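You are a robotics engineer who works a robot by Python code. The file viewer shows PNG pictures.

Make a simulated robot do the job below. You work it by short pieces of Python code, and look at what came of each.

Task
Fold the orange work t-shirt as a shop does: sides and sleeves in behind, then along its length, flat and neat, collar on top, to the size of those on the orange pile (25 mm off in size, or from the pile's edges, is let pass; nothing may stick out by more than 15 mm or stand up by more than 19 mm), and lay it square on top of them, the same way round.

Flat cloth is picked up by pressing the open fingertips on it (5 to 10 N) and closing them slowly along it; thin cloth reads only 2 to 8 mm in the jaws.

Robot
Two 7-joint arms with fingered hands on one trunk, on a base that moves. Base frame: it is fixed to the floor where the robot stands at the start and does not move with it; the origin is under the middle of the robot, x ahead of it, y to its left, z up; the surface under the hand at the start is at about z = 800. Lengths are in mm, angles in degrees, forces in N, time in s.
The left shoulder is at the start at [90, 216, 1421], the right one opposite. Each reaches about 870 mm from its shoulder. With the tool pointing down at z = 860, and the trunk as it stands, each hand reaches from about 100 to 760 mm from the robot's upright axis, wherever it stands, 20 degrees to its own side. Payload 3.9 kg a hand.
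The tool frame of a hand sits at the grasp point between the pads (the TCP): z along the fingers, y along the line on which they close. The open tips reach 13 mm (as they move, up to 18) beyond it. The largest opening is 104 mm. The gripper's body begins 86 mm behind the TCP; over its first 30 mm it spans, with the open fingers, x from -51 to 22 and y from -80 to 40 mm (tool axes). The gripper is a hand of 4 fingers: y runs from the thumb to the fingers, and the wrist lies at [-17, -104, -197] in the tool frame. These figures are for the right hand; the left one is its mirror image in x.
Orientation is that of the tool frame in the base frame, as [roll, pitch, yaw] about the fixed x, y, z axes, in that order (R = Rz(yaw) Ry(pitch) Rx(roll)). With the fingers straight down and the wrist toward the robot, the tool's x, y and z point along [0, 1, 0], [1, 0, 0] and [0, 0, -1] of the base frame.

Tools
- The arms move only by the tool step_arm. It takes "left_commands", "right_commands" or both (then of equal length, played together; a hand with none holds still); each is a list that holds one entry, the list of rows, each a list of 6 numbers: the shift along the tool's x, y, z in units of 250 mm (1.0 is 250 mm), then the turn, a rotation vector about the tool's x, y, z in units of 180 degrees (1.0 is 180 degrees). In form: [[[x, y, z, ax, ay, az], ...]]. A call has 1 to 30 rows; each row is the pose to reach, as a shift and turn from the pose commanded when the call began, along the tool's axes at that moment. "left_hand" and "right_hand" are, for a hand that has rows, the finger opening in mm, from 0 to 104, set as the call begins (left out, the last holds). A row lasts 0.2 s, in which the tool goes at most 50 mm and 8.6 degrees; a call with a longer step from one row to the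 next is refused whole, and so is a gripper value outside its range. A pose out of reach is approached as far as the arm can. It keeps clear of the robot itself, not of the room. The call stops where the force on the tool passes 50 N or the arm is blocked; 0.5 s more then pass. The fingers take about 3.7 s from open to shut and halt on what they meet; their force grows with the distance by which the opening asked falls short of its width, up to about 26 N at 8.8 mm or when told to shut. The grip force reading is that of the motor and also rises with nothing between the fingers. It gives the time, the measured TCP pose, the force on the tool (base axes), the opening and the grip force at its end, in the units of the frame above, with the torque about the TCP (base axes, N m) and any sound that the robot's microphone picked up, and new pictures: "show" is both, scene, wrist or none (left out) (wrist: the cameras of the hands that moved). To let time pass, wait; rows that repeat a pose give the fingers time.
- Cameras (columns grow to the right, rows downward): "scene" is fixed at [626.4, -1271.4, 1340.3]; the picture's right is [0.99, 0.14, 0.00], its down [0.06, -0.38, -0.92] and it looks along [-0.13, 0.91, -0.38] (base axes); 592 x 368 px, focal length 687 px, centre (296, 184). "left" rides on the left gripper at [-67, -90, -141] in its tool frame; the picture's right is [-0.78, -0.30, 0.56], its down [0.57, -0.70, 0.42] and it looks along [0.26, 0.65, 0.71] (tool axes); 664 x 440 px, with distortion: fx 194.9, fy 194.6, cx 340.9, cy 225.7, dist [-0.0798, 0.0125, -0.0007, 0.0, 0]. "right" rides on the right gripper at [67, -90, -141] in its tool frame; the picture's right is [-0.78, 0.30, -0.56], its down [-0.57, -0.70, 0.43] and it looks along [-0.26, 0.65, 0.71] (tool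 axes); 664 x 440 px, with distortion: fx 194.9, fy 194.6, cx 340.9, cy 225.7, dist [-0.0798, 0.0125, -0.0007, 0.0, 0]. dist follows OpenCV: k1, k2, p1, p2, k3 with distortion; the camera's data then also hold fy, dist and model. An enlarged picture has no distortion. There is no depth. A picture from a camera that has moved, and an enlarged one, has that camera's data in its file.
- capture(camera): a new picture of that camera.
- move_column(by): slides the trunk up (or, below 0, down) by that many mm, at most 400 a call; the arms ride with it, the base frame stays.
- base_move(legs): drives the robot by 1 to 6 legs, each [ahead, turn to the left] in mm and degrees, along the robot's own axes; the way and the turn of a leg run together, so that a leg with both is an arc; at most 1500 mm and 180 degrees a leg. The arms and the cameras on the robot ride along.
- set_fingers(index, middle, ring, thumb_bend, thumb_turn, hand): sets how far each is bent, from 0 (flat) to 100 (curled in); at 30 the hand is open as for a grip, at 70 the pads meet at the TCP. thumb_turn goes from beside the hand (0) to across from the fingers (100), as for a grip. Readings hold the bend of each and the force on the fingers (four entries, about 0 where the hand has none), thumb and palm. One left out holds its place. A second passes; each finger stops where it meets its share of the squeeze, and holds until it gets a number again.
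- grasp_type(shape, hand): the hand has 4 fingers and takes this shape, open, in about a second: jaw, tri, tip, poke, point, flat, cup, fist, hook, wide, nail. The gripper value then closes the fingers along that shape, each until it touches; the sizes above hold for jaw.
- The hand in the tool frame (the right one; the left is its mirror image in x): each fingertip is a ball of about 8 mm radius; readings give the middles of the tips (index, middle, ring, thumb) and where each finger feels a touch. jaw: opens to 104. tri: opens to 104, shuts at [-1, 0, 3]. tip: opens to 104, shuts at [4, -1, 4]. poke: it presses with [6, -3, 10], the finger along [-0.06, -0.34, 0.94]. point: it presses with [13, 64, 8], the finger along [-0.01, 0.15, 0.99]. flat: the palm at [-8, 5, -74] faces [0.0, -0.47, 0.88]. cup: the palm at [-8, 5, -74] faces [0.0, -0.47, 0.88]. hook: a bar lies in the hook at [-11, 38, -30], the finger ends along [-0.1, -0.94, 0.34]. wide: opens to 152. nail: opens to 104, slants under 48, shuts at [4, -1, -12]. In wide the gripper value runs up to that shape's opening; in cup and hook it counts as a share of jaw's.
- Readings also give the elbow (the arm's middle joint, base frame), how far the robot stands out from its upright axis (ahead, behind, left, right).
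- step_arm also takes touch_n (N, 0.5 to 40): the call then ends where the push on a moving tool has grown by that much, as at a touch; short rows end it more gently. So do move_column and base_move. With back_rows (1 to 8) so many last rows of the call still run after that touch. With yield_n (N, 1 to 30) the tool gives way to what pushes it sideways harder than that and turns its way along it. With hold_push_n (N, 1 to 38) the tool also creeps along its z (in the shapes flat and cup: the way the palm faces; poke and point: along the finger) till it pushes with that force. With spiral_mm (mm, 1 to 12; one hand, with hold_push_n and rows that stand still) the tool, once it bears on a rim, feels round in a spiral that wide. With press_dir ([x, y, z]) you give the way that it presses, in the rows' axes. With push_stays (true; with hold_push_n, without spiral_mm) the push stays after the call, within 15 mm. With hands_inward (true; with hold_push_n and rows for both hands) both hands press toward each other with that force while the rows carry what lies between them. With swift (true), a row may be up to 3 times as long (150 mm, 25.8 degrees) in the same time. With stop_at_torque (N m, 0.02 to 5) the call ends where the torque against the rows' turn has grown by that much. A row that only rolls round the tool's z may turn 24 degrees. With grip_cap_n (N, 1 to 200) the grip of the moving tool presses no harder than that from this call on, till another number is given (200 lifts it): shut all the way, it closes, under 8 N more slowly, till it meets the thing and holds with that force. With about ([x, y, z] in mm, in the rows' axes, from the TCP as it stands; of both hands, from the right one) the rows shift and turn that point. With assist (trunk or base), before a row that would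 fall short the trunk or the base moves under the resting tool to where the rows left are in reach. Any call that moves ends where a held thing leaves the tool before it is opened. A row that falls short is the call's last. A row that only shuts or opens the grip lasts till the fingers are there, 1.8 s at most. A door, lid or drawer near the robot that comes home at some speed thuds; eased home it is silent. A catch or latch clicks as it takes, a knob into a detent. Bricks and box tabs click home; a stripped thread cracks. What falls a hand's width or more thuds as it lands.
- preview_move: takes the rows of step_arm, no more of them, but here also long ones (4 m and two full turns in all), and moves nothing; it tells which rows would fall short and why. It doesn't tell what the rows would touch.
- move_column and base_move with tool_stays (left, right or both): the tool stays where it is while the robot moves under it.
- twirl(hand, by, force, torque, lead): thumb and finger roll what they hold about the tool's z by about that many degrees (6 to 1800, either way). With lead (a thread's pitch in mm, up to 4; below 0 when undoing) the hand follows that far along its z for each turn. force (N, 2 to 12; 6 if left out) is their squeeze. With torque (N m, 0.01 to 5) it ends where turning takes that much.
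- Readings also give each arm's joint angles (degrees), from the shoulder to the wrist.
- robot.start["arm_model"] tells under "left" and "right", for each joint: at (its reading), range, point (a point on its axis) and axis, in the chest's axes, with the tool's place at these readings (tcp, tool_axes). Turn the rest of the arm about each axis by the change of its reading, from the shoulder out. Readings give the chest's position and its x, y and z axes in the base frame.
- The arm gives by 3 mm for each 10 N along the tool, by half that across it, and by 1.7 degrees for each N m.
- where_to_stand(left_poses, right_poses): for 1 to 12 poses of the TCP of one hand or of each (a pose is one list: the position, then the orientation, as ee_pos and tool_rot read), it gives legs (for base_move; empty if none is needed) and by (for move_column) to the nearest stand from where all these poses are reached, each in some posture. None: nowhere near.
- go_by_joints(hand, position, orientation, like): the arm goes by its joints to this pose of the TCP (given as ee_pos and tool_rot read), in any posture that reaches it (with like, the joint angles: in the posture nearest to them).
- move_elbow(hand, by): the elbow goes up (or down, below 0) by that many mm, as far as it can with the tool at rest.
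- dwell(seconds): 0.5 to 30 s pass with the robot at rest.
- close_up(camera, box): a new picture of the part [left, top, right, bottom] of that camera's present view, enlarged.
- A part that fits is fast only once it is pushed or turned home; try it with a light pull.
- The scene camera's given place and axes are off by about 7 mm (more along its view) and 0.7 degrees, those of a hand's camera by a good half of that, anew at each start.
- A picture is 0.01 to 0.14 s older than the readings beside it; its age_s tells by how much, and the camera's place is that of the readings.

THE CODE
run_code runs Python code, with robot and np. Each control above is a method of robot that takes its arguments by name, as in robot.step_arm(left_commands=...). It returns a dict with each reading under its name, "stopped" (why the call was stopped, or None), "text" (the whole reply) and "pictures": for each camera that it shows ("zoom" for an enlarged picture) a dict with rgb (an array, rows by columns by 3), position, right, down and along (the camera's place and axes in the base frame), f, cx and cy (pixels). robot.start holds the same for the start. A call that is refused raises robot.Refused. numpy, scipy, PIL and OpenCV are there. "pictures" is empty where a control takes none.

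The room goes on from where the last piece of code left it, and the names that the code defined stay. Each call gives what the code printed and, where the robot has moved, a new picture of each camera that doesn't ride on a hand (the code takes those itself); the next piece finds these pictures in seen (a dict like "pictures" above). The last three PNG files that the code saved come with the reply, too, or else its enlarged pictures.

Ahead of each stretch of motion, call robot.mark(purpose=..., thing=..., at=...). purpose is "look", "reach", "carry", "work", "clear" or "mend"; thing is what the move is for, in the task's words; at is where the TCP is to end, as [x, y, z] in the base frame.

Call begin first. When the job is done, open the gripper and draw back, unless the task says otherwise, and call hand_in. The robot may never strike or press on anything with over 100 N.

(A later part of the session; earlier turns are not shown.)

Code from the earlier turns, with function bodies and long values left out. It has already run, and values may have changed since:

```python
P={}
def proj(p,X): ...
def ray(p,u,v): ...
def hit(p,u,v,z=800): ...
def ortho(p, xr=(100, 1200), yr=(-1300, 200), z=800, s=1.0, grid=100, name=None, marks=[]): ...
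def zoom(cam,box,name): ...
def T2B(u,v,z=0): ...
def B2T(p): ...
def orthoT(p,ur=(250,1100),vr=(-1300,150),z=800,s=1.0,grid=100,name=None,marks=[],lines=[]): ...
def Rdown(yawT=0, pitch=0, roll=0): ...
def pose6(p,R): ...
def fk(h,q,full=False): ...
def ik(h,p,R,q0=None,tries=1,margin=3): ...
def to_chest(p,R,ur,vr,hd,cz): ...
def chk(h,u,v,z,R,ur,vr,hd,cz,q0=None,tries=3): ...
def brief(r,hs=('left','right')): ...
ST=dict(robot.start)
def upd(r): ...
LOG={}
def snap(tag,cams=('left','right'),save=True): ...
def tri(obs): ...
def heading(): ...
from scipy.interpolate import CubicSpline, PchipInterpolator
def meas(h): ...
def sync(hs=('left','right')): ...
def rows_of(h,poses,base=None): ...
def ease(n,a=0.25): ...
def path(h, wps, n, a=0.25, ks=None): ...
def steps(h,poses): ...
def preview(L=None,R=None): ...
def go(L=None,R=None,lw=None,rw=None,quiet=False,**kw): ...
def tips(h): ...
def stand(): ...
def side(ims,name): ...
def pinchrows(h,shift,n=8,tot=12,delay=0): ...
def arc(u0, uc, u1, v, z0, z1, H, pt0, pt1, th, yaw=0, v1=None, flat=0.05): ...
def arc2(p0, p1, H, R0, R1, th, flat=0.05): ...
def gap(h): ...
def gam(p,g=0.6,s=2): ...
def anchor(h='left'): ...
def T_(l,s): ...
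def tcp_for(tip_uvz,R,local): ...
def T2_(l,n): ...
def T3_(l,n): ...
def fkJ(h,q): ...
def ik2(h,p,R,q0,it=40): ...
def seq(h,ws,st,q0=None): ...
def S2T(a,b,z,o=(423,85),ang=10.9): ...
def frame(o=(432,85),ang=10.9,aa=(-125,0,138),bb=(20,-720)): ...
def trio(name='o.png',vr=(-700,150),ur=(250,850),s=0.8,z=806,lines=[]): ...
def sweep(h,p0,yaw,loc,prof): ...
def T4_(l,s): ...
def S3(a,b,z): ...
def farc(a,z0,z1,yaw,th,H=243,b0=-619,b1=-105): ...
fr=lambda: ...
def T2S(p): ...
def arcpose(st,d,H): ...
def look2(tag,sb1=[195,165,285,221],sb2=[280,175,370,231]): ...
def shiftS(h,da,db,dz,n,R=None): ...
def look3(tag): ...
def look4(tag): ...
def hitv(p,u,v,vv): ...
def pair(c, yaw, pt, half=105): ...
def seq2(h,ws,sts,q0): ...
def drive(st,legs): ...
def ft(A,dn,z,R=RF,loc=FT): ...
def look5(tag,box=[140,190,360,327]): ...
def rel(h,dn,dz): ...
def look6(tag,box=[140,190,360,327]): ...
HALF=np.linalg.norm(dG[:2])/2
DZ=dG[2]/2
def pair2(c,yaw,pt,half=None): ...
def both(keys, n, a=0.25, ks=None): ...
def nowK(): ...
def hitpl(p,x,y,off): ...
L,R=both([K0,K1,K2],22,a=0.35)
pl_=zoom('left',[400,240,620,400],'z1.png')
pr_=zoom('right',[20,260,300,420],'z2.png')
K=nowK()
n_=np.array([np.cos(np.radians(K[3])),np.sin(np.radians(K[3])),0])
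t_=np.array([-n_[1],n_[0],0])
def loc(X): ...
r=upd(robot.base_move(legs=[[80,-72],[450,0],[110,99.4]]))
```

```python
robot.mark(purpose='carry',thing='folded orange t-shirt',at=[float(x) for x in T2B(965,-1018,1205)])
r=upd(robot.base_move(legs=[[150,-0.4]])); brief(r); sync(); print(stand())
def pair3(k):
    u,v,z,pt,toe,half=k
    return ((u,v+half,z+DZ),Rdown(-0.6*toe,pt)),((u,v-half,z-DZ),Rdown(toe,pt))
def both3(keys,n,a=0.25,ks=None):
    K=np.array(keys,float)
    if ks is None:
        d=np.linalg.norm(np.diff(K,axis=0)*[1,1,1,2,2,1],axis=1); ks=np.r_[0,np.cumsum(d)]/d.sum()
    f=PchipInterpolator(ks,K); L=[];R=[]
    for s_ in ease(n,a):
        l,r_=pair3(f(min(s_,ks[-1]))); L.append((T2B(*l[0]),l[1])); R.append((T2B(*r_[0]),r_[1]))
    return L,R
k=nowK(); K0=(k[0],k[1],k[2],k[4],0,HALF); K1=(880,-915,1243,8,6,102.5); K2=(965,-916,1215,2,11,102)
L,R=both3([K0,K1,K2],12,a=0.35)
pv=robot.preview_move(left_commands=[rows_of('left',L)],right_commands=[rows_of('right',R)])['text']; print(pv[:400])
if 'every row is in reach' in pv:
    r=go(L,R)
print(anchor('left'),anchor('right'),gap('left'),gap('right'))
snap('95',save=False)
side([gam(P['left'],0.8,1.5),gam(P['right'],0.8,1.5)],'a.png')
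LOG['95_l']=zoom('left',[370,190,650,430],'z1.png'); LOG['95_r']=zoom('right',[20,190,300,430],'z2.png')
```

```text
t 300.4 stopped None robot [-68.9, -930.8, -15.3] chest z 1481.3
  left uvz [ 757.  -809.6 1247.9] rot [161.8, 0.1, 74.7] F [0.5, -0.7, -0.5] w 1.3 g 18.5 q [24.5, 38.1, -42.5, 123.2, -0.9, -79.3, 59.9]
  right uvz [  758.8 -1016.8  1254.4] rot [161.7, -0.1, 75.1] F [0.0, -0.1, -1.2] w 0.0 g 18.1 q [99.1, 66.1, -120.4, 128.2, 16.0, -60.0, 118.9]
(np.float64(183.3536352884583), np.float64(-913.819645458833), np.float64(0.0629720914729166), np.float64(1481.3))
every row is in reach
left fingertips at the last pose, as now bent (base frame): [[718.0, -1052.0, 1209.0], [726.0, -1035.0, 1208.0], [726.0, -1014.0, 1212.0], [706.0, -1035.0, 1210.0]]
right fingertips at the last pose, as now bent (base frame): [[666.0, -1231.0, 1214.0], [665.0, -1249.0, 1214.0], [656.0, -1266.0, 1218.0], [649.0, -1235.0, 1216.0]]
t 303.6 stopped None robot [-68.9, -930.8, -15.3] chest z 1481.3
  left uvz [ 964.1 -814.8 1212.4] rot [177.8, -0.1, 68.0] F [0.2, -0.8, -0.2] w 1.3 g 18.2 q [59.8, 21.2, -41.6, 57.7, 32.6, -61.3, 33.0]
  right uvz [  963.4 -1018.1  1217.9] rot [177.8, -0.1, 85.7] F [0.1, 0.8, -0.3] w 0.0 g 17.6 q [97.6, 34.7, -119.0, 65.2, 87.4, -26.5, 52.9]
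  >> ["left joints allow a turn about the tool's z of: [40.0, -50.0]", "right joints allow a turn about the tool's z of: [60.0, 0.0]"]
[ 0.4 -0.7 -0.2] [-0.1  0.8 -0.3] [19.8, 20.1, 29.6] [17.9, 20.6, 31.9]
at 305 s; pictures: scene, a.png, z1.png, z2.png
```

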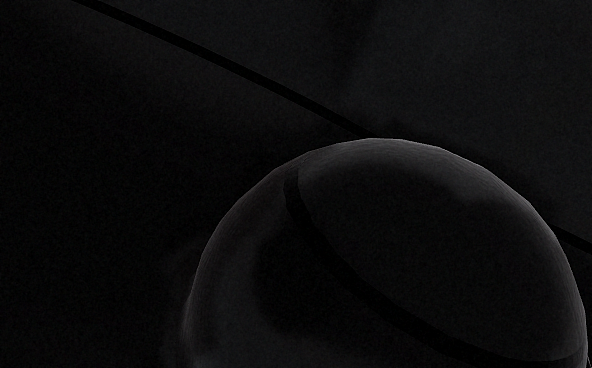

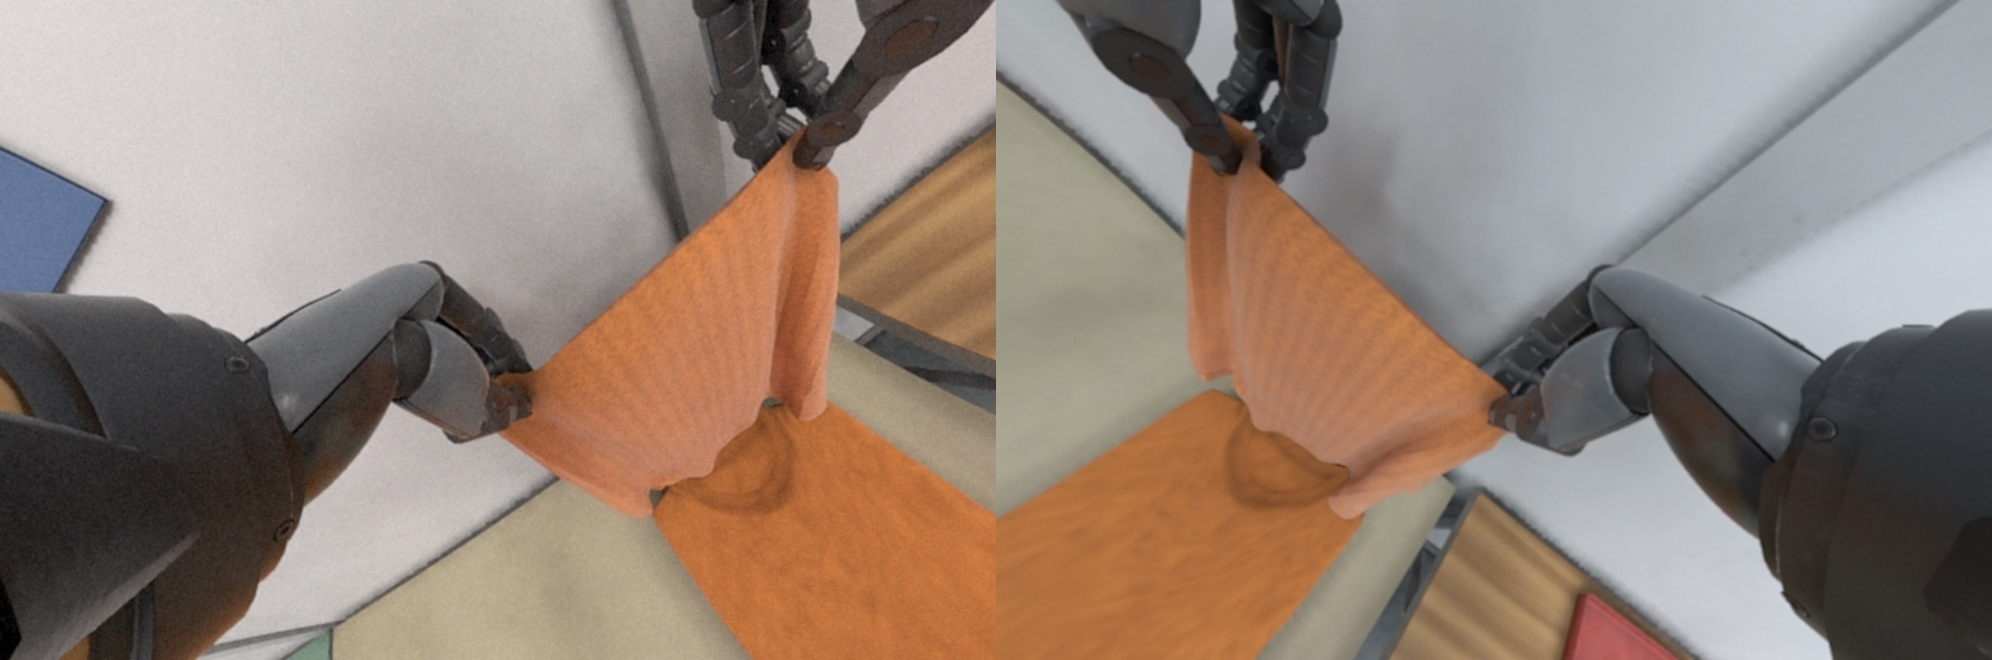

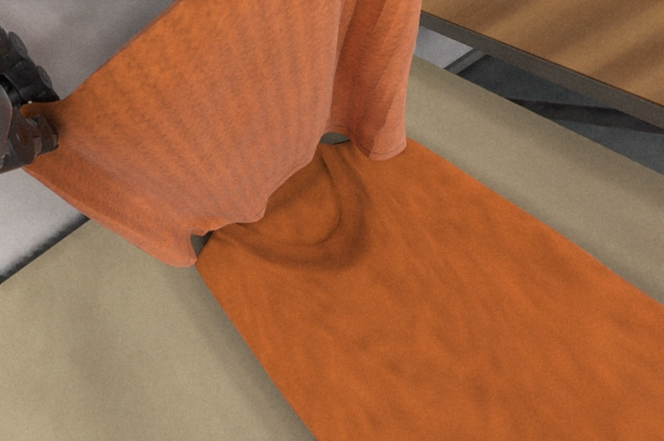

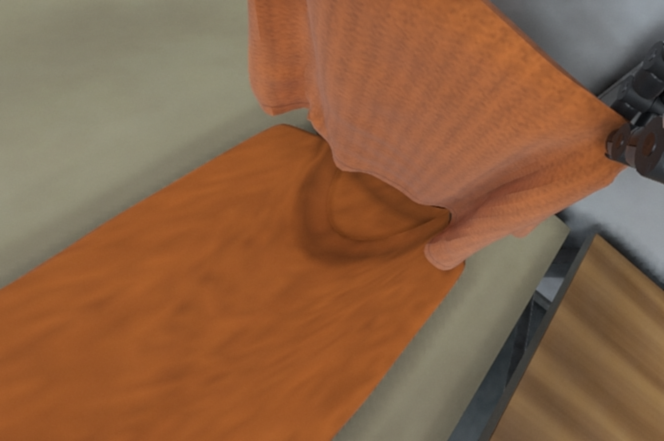

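```python
for nm,k_,pts_ in [('L cam left edge','95_l',[(196,266),(255,352),(316,440)]),('L cam right edge','95_l',[(410,138),(540,224),(662,303)]),('R cam left edge','95_r',[(272,125),(140,207),(2,287)]),('R cam right edge','95_r',[(465,266),(400,358),(333,440)])]:
    print(nm,[B2T(hit(LOG[k_],x,y,847 if k_=='95_l' else 851))[:2].round().tolist() for x,y in pts_])
for nm,a,b in [('L wing',(185,267),(270,115)),('mid bump',(257,222),(343,170)),('R wing',(385,160),(438,269)),('R valley',(322,135),(452,208)),('pile RF',(408,138),(465,264)),('pile LF',(195,264),(277,124)),('neck low',(315,246),(335,241))]:
    print(nm,*tri([('95_l',*a),('95_r',*b)]))
```

```text
L cam left edge [[909.0, -781.0], [822.0, -782.0], [757.0, -783.0]]
L cam right edge [[903.0, -1055.0], [807.0, -1054.0], [747.0, -1055.0]]
R cam left edge [[904.0, -780.0], [803.0, -786.0], [735.0, -786.0]]
R cam right edge [[912.0, -1056.0], [819.0, -1061.0], [757.0, -1057.0]]
L wing [ 911.5 -769.3  851.4] [1.6, 1.6]
mid bump [ 909.4 -873.4  876. ] [0.4, 0.4]
R wing [  900.6 -1038.8   788.8] [2.4, 2.4]
R valley [ 944.4 -992.6  880.7] [0.7, 0.7]
pile RF [  908.4 -1053.3   851.5] [4.9, 4.9]
pile LF [ 908.9 -782.   851. ] [1.5, 1.5]
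neck low [ 865.5 -911.9  724. ] [5.0, 5.0]
at 305 s; pictures: none, as the robot has not moved
```

```python
robot.mark(purpose='carry',thing='folded orange t-shirt',at=[float(x) for x in T2B(608,-1022,880)])
K0=K2
keys=[K0,(968,-919,1172,2,11,102),(945,-920,1155,3,11,102),(885,-920,1143,8,9,102),(835,-920,1118,14,7,102)]
L,R=both3(keys,16,a=0.25)
pv=robot.preview_move(left_commands=[rows_of('left',L)],right_commands=[rows_of('right',R)])['text']; print(pv[:200])
if 'every row is in reach' in pv:
    r=go(L,R)
print(anchor('left'),anchor('right'),gap('left'),gap('right'))
snap('97',save=False)
side([gam(P['left'],0.8,1.5),gam(P['right'],0.8,1.5)],'a.png')
LOG['97_l']=zoom('left',[340,170,620,410],'z1.png'); LOG['97_r']=zoom('right',[50,170,330,410],'z2.png')
```

```text
every row is in reach
left fingertips at the last pose, as now bent (base frame): [[593.0, -1020.0, 1114.0], [600.0, -1004.0, 1113.0], [598.0, -983.0, 1115.0], [580.0, -1006.0, 1112.0]]
right fingerti
t 308.6 stopped None robot [-68.9, -930.8, -15.3] chest z 1481.7
  left uvz [ 833.2 -818.6 1115. ] rot [166.1, -0.2, 70.3] F [0.3, -0.8, -0.3] w 1.3 g 17.9 q [27.3, 29.3, -45.9, 92.9, -0.6, -56.6, 56.4]
  right uvz [  833.6 -1021.8  1121.3] rot [166.2, 0.0, 81.8] F [-0.1, 0.1, -0.7] w 0.0 g 18.2 q [75.6, 53.3, -109.7, 97.4, 8.1, -41.4, 111.3]
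  >> ["left joints allow a turn about the tool's z of: [150.0, -60.0]", "right joints allow a turn about the tool's z of: [150.0, -140.0]"]
[ 0.5 -0.7 -0.3] [-0.1  0.1 -0.7] [19.8, 20.1, 29.6] [17.9, 20.4, 31.9]
at 309 s; pictures: scene, a.png, z1.png, z2.png
```

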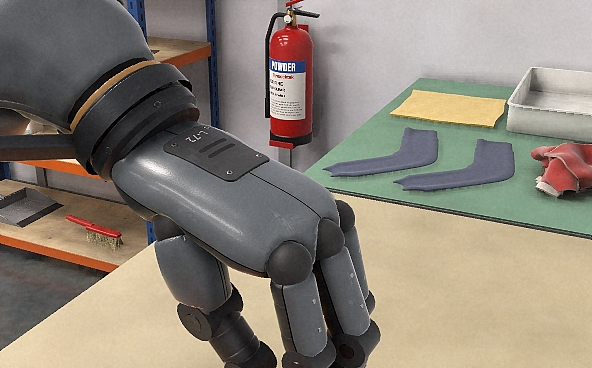

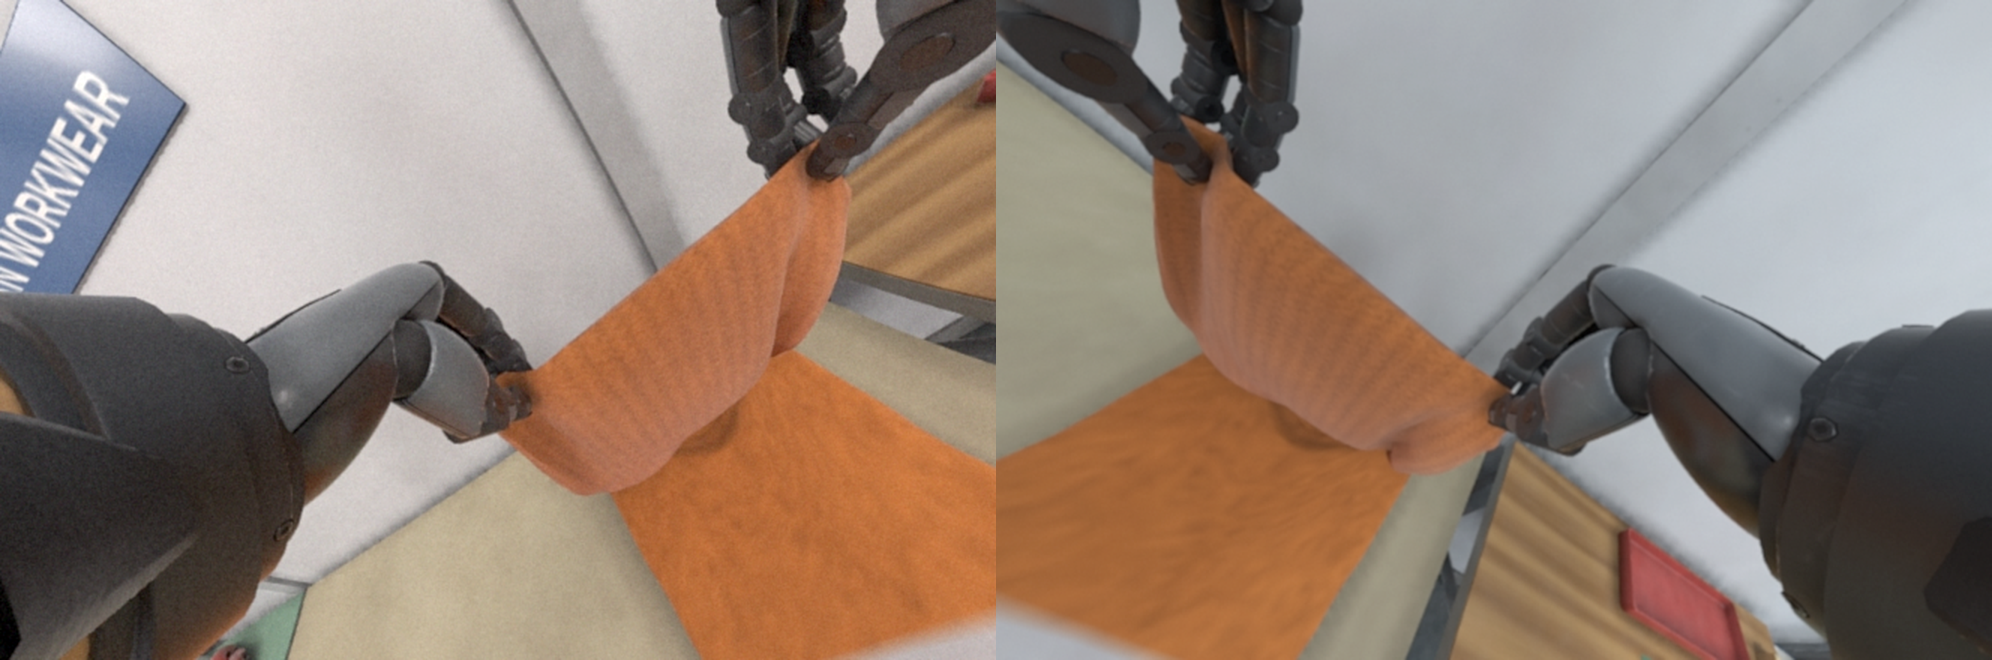

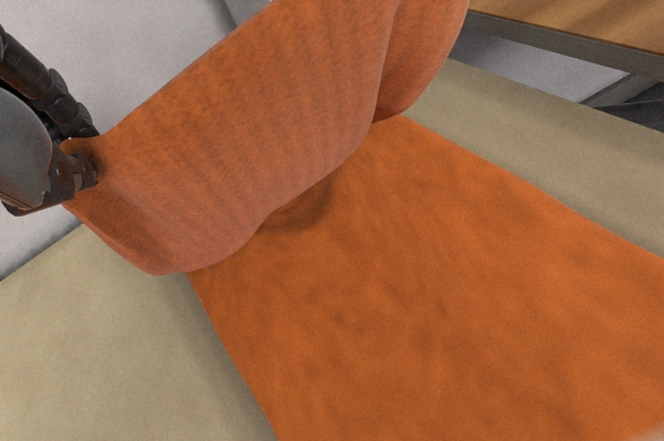

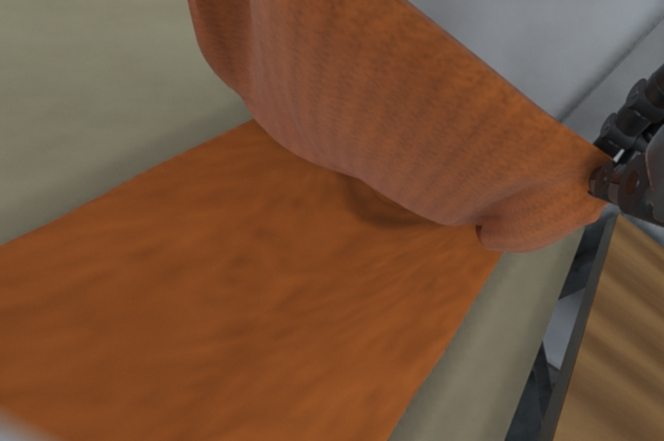

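```python
keys=[(835,-920,1118,14,7,102),(765,-920,1063,24,5,102.5),(690,-920,985,36,2,103),(645,-920,925,45,0,103),(620,-920,893,50,0,103)]
L,R=both3(keys,20,a=0.25)
pv=robot.preview_move(left_commands=[rows_of('left',L)],right_commands=[rows_of('right',R)])['text']; print(pv[:200])
if 'every row is in reach' in pv:
    r=go(L,R)
print(anchor('left'),anchor('right'),gap('left'),gap('right'))
snap('98',save=False)
side([gam(P['left'],0.8,1.5),gam(P['right'],0.8,1.5)],'a.png')
LOG['98_l']=zoom('left',[300,100,660,420],'z1.png'); LOG['98_r']=zoom('right',[4,100,364,420],'z2.png')
gam(LOG['98_l'],0.8,2).save('z1.png'); gam(LOG['98_r'],0.8,2).save('z2.png')
```

```text
every row is in reach
left fingertips at the last pose, as now bent (base frame): [[386.0, -961.0, 895.0], [392.0, -944.0, 895.0], [389.0, -924.0, 891.0], [376.0, -949.0, 883.0]]
right fingertips at t
t 313.2 stopped None robot [-68.9, -930.8, -15.3] chest z 1480.7
  left uvz [ 619.4 -817.4  890.6] rot [130.1, 0.0, 74.2] F [0.8, -1.3, 0.6] w 1.5 g 18.0 q [1.7, 19.4, -61.3, 51.0, -106.5, -63.9, 151.1]
  right uvz [  618.8 -1023.6   896.5] rot [130.2, -0.2, 74.8] F [0.0, -1.5, -1.2] w 0.0 g 17.7 q [29.7, 23.6, -118.4, 56.7, -51.0, -89.0, 155.4]
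  >> ["left joints allow a turn about the tool's z of: [320.0, -40.0]", "right joints allow a turn about the tool's z of: [40.0, -140.0]"]
[ 1.1 -1.   0.6] [ 0.4 -1.4 -1.2] [19.4, 20.1, 29.6] [17.9, 20.4, 31.9]
at 313 s; pictures: scene, a.png, z1.png, z2.png
```

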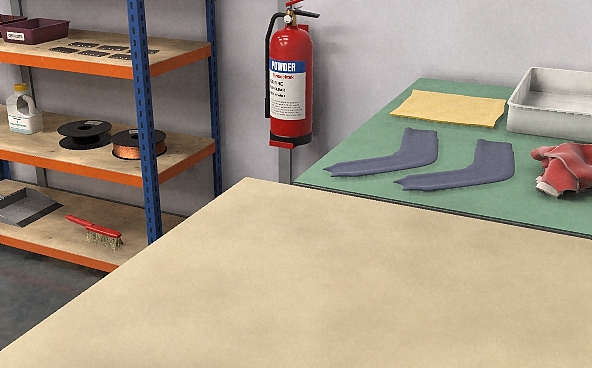

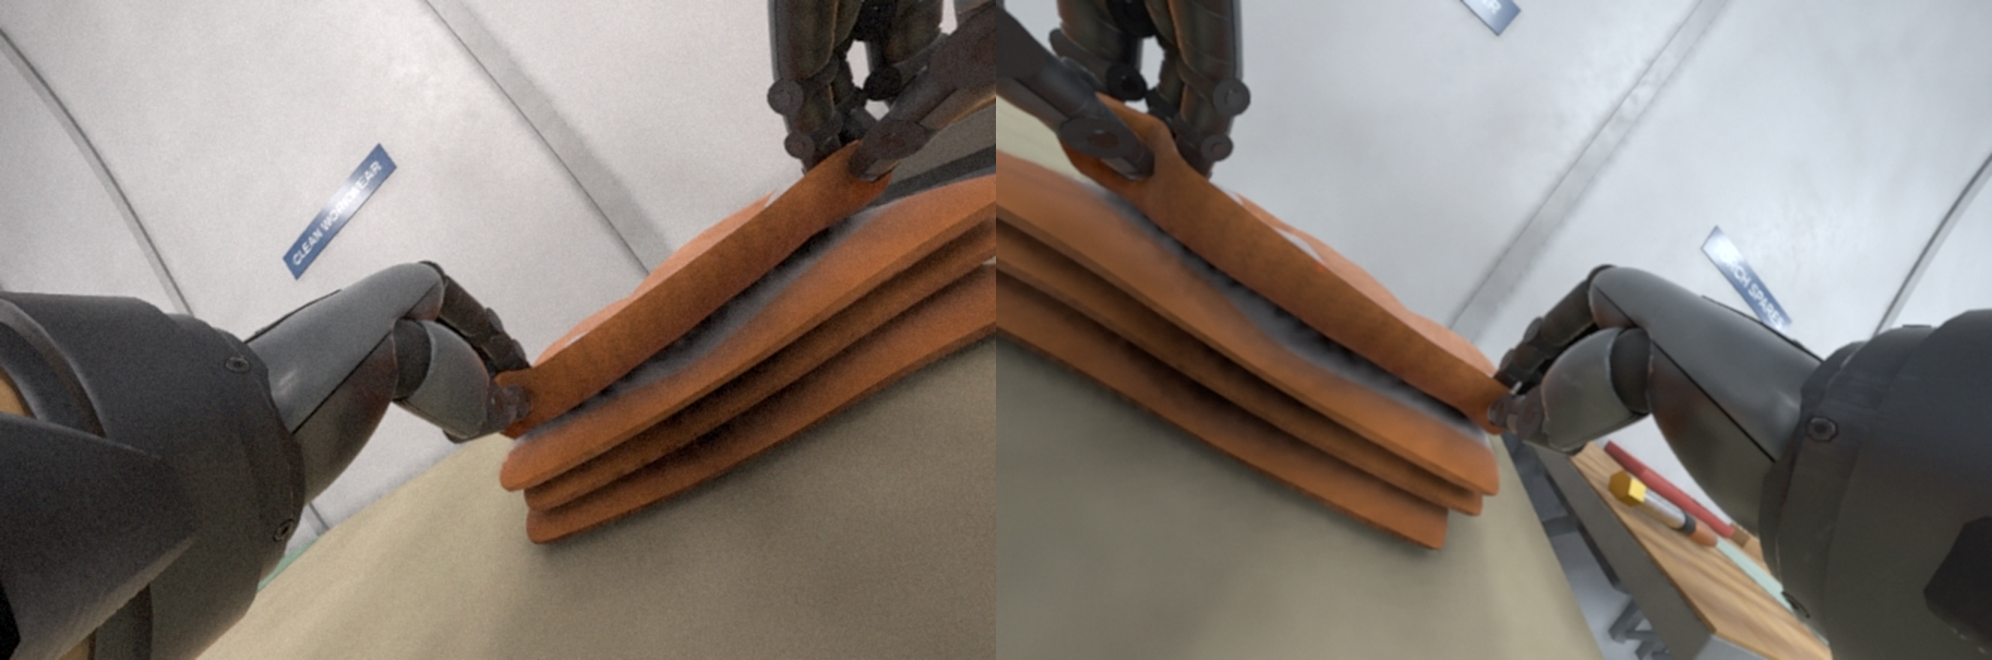

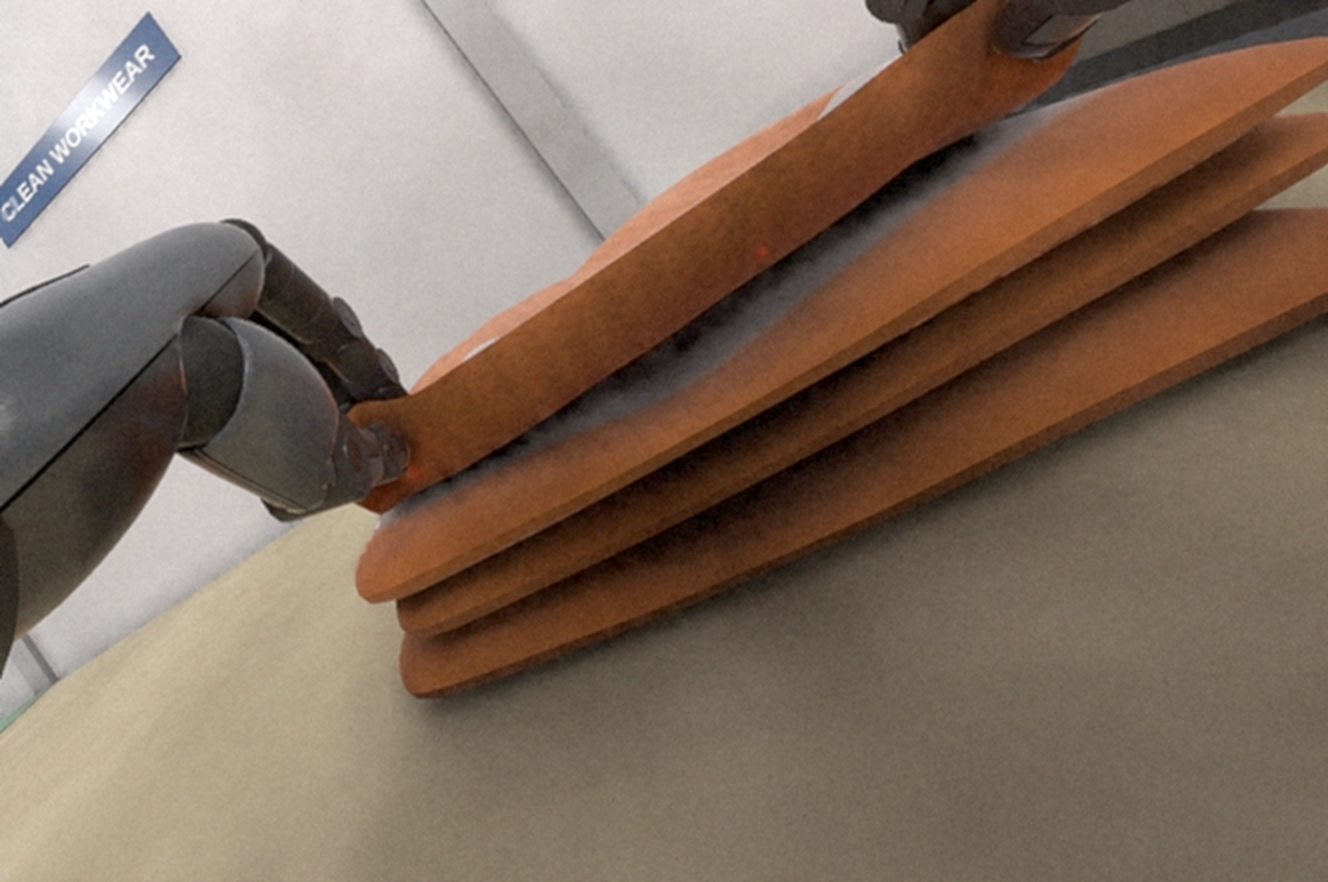

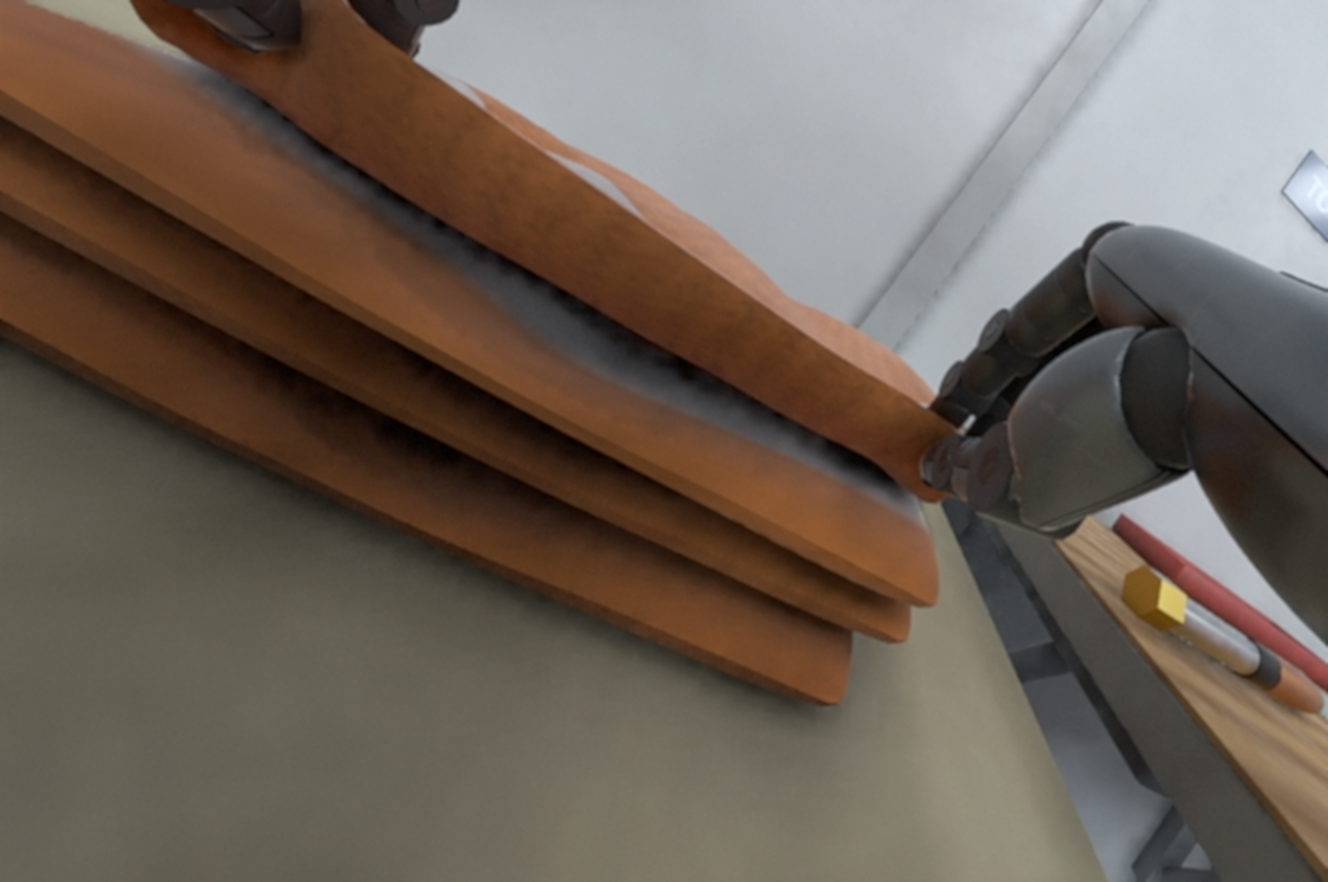

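```python
print(B2T(LOG['98_l']['position']),B2T(LOG['98_r']['position']))
for nm,(x,y) in {'top corner':(362,592),'2nd':(402,628),'3rd':(408,690),'my corner':(352,415),'my low':(378,512)}.items(): print('L',nm,hitv(LOG['98_l'],x/2,y/2,-785))
for nm,(x,y) in {'top corner':(936,600),'2nd':(906,638),'3rd':(838,703),'my low':(940,498)}.items(): print('R',nm,hitv(LOG['98_r'],x/2,y/2,-1054))
for nm,a,b in [('stripe dip',(695,385),(565,350)),('valley top',(572,278),(500,112)),('hump',(700,170),(700,225))]:
    print(nm,*tri([('98_l',a[0]/2,a[1]/2),('98_r',b[0]/2,b[1]/2)]))
def hitu(p,u,v,uu):
    d=B2T(ray(p,u,v)); o=B2T(p['position']); return (o+d*(uu-o[0])/d[0]).round(0)
for k_,pts_ in [('98_l',[(470,335),(572,278),(640,212),(740,142),(820,95)]),('98_r',[(500,105),(600,160),(700,222),(785,292),(880,345)])]:
    for uu in (700,850): print(k_,uu,[hitu(LOG[k_],x/2,y/2,uu)[1:].tolist() for x,y in pts_])
for k_,pts_ in [('98_l',[(420,590),(700,440),(1000,270)]),('98_r',[(100,150),(500,395),(850,565)])]:
    print(k_,'pile apex at z',[B2T(hit(LOG[k_],x/2,y/2,843 if k_=='98_l' else 848)).round().tolist() for x,y in pts_])
```

```text
[ 451.77787419 -882.51392759  911.6       ] [ 453.25785186 -957.92864543  918.8       ]
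L top corner [ 604. -785.  849.]
L 2nd [ 612. -785.  827.]
L 3rd [ 593. -785.  818.]
L my corner [ 693. -785.  898.]
L my low [ 651. -785.  858.]
R top corner [  613. -1054.   844.]
R 2nd [  615. -1054.   825.]
R 3rd [  628. -1054.   782.]
R my low [  662. -1054.   864.]
stripe dip [ 599.8 -911.4  858.1] [2.7, 2.7]
valley top [ 554.7 -896.4  905.7] [2.7, 2.7]
hump [ 563.9 -929.   908.4] [2.9, 2.9]
98_l 700 [[-861.0, 896.0], [-916.0, 891.0], [-957.0, 898.0], [-1004.0, 898.0], [-1036.0, 895.0]]
98_l 850 [[-848.0, 887.0], [-937.0, 878.0], [-1001.0, 890.0], [-1077.0, 890.0], [-1129.0, 885.0]]
98_r 700 [[-807.0, 896.0], [-847.0, 901.0], [-893.0, 903.0], [-941.0, 899.0], [-994.0, 904.0]]
98_r 850 [[-715.0, 882.0], [-779.0, 890.0], [-853.0, 894.0], [-930.0, 887.0], [-1016.0, 896.0]]
98_l pile apex at z [[598.0, -807.0, 843.0], [596.0, -904.0, 843.0], [598.0, -980.0, 843.0]]
98_r pile apex at z [[601.0, -817.0, 848.0], [589.0, -910.0, 848.0], [597.0, -1012.0, 848.0]]
at 313 s; pictures: none, as the robot has not moved
```

```python
keys=[(620,-920,893,50,0,103),(608,-920,878,55,0,103.5)]
L,R=both3(keys,5,a=0.4)
r=go(L,R); print(anchor('left'),anchor('right'),tips('left'),tips('right'))
robot.mark(purpose='clear',thing='folded orange t-shirt',at=[float(x) for x in T2B(555,-1024,884)])
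keys=[(608,-920,878,55,0,103.5),(610,-920,884,55,0,103.5),(600,-920,883,55,0,103.5),(555,-920,882,52,0,103.5)]
L,R=both3(keys,12,a=0.15,ks=[0,0.3,0.55,1])
pv=robot.preview_move(left_commands=[rows_of('left',L)],right_commands=[rows_of('right',R)])['text']; print(pv[:200])
if 'every row is in reach' in pv:
    r=go(L,R,lw=34,rw=34)
print(anchor('left'),anchor('right'),gap('left'),gap('right'))
snap('100',save=False)
side([gam(P['left'],0.8,1.5),gam(P['right'],0.8,1.5)],'a.png')
LOG['100_l']=zoom('left',[300,100,660,420],'z1.png'); LOG['100_r']=zoom('right',[4,100,364,420],'z2.png')
gam(LOG['100_l'],0.8,2).save('z1.png'); gam(LOG['100_r'],0.8,2).save('z2.png')
```

```text
t 314.9 stopped None robot [-68.9, -930.8, -15.3] chest z 1480.7
  left uvz [ 607.2 -816.8  876.2] rot [125.1, -0.1, 74.4] F [1.6, -1.5, 2.9] w 1.5 g 17.6 q [3.8, 13.6, -62.9, 37.5, -110.5, -72.6, 158.8]
  right uvz [  607.  -1023.9   881.5] rot [125.2, -0.2, 74.8] F [0.2, -1.7, -1.0] w 0.0 g 17.9 q [24.9, 17.1, -119.6, 43.1, -52.8, -91.7, 160.8]
  >> ["left joints allow a turn about the tool's z of: [310.0, -20.0]", "right joints allow a turn about the tool's z of: [20.0, -330.0]"]
[ 1.9 -1.   2.9] [ 0.6 -1.6 -1. ] [[ 615.5 -824.4  881.3]
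 [ 617.3 -805.8  881.5]
 [ 609.3 -786.5  878.3]
 [ 604.1 -814.6  869.1]] [[  615.4 -1017.    884. ]
 [  614.8 -1035.3   884.3]
 [  607.5 -1053.5   881.6]
 [  604.3 -1022.7   872.5]]
every row is in reach
left fingertips at the last pose, as now bent (base frame): [[323.0, -944.0, 884.0], [329.0, -926.0, 884.0], [327.0, -906.0, 881.0], [314.0, -931.0, 872.0]]
right fingertips at t
t 318.0 stopped None robot [-68.9, -930.8, -15.3] chest z 1480.7
  left uvz [ 553.7 -816.3  879.9] rot [128.0, -0.1, 74.5] F [0.4, -0.2, 0.4] w 35.7 g 0.1 q [-3.3, 19.0, -64.5, 49.1, -109.4, -72.4, 153.3]
  right uvz [  553.6 -1024.5   886. ] rot [127.9, 0.1, 74.7] F [-0.7, -2.5, -1.3] w 35.5 g 0.1 q [22.7, 21.7, -119.5, 53.9, -55.1, -96.0, 155.8]
  >> ["left joints allow a turn about the tool's z of: [320.0, -30.0]", "right joints allow a turn about the tool's z of: [30.0, -330.0]"]
[ 0.4 -0.1  0.4] [-0.  -2.6 -1.3] [51.4, 51.7, 59.7] [51.4, 52.4, 60.8]
at 318 s; pictures: scene, a.png, z1.png, z2.png
```

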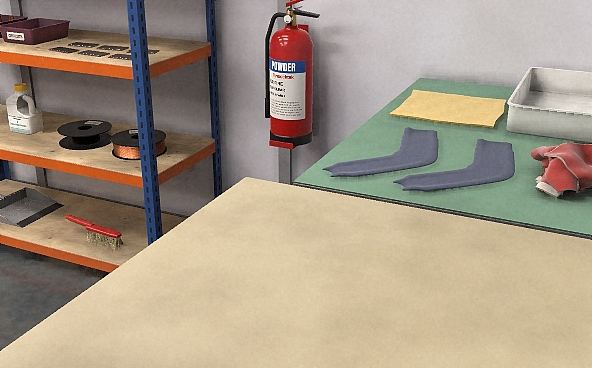

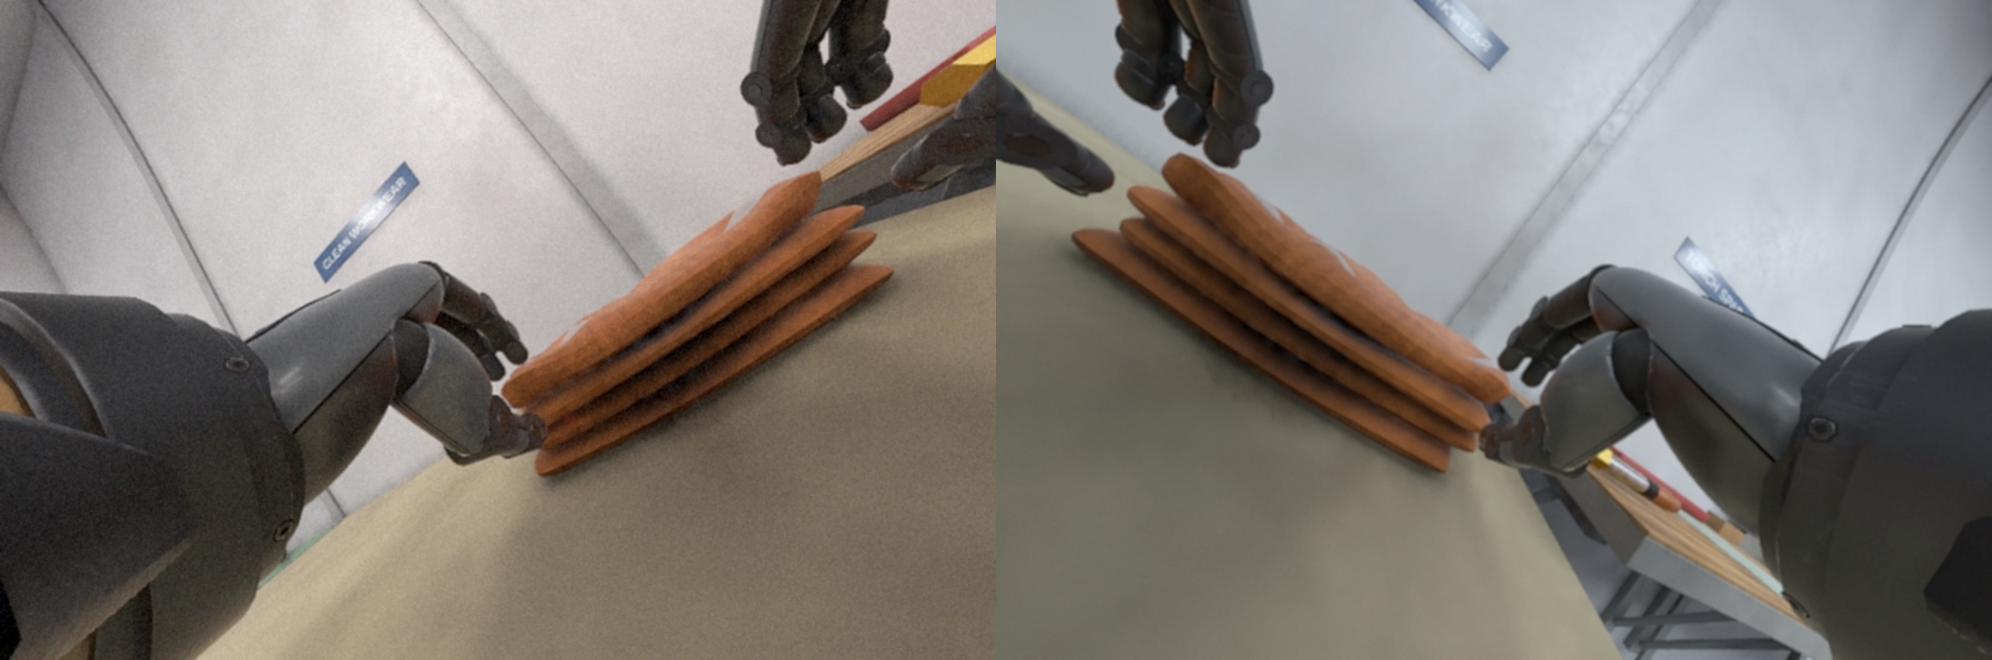

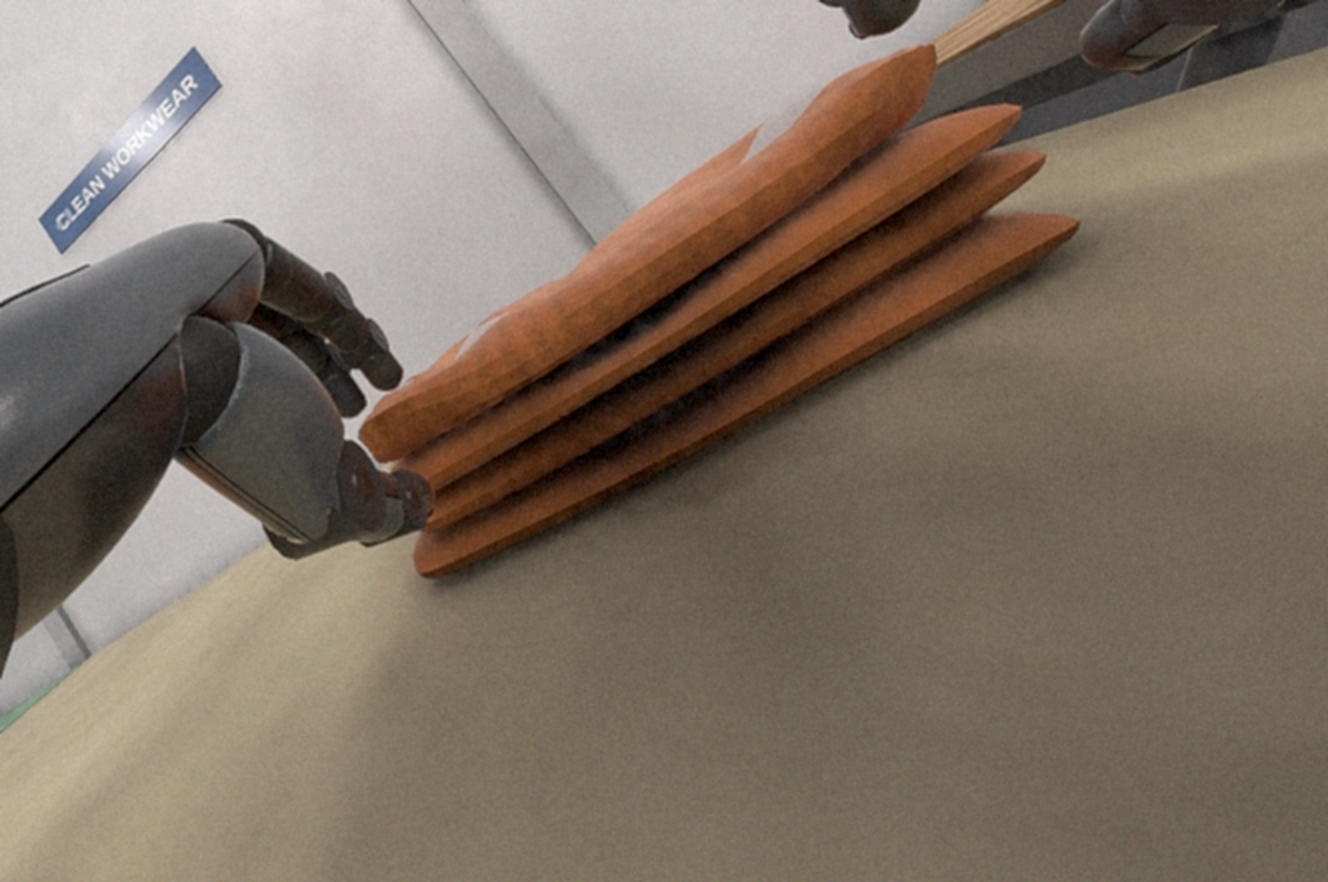

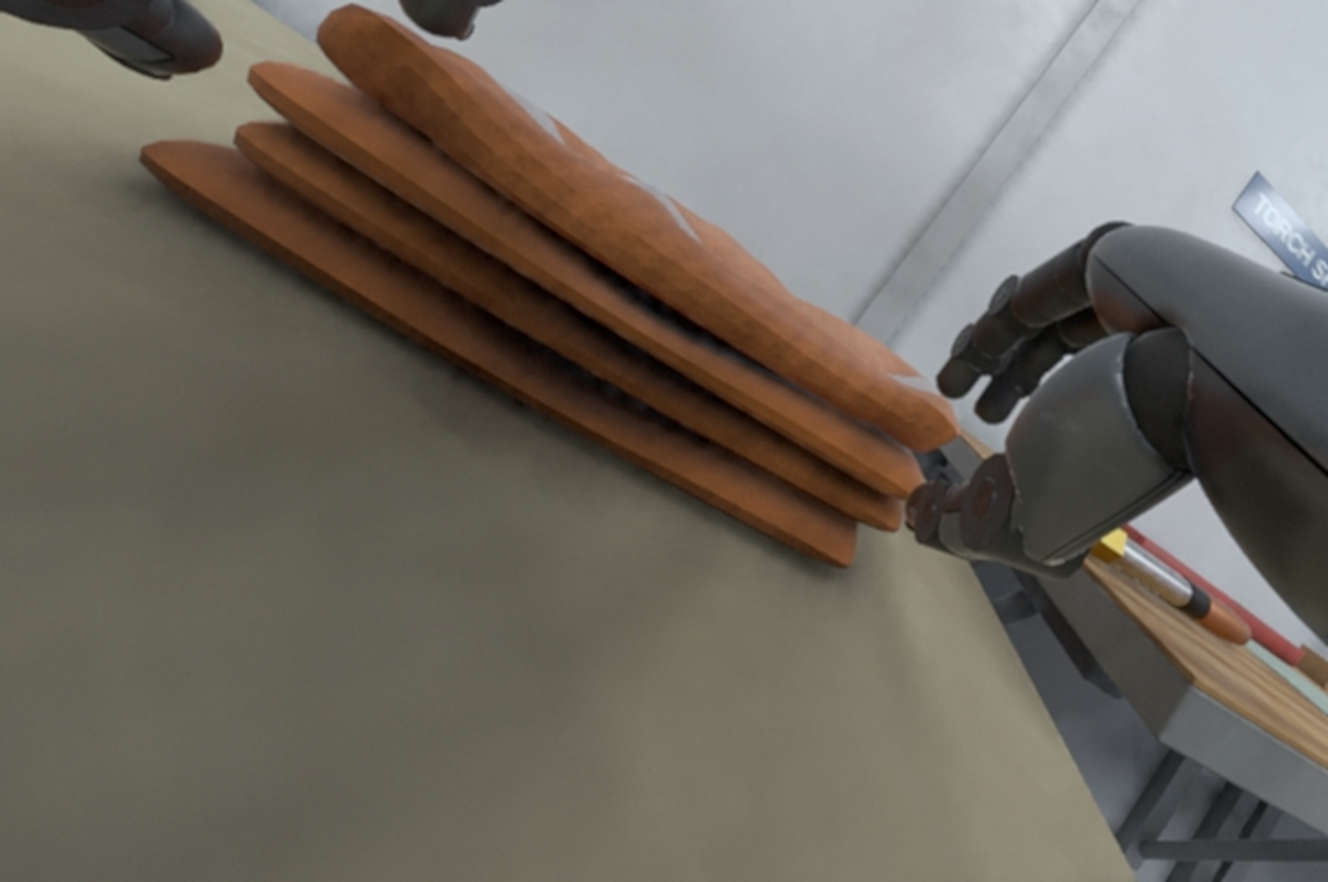

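```python
robot.mark(purpose='clear',thing='folded orange t-shirt',at=[float(x) for x in T2B(740,-1130,1020)])
L=path('left',[((570,-790,960),Rdown(0,38)),((740,-710,1020),Rdown(-10,8))],14)
R=path('right',[((570,-1050,965),Rdown(0,38)),((740,-1130,1025),Rdown(10,8))],14)
preview(L,R)
r=go(L,R)
snap('101',save=False)
side([gam(P['left'],0.8,1.5),gam(P['right'],0.8,1.5)],'a.png')
LOG['101_l']=zoom('left',[330,60,660,400],'z1.png'); LOG['101_r']=zoom('right',[4,60,334,400],'z2.png')
gam(LOG['101_l'],0.8,2).save('z1.png'); gam(LOG['101_r'],0.8,2).save('z2.png')
```

```text
L steps [32.2  4.4]
R steps [32.2  4.4]
every row is in reach
left fingertips at the last pose, as now bent (base frame): [[542.0, -900.0, 1020.0], [551.0, -882.0, 1020.0], [559.0, -863.0, 1024.0], [501.0, -870.0, 1014.0]]
right fingertips at the last pose, as now bent (base frame): [[437.0, -1279.0, 1025.0], [436.0, -1299.0, 1026.0], [434.0, -1320.0, 1029.0], [387.0, -1283.0, 1019.0]]
t 321.3 stopped None robot [-68.9, -930.8, -15.3] chest z 1481.4
  left uvz [ 739.1 -710.3 1021. ] rot [172.1, -0.1, 64.5] F [0.3, -0.6, 0.5] w 35.7 g 0.1 q [18.2, 54.7, -57.1, 101.1, 2.5, -38.2, 66.8]
  right uvz [  738.9 -1130.4  1026.1] rot [171.7, 0.0, 84.7] F [-0.2, 0.1, -0.1] w 35.3 g 0.1 q [64.0, 65.8, -115.6, 98.9, -16.7, -31.0, 124.7]
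  >> ["left joints allow a turn about the tool's z of: [340.0, -170.0]", "right joints allow a turn about the tool's z of: [140.0, -340.0]"]
at 321 s; pictures: scene, a.png, z1.png, z2.png
```

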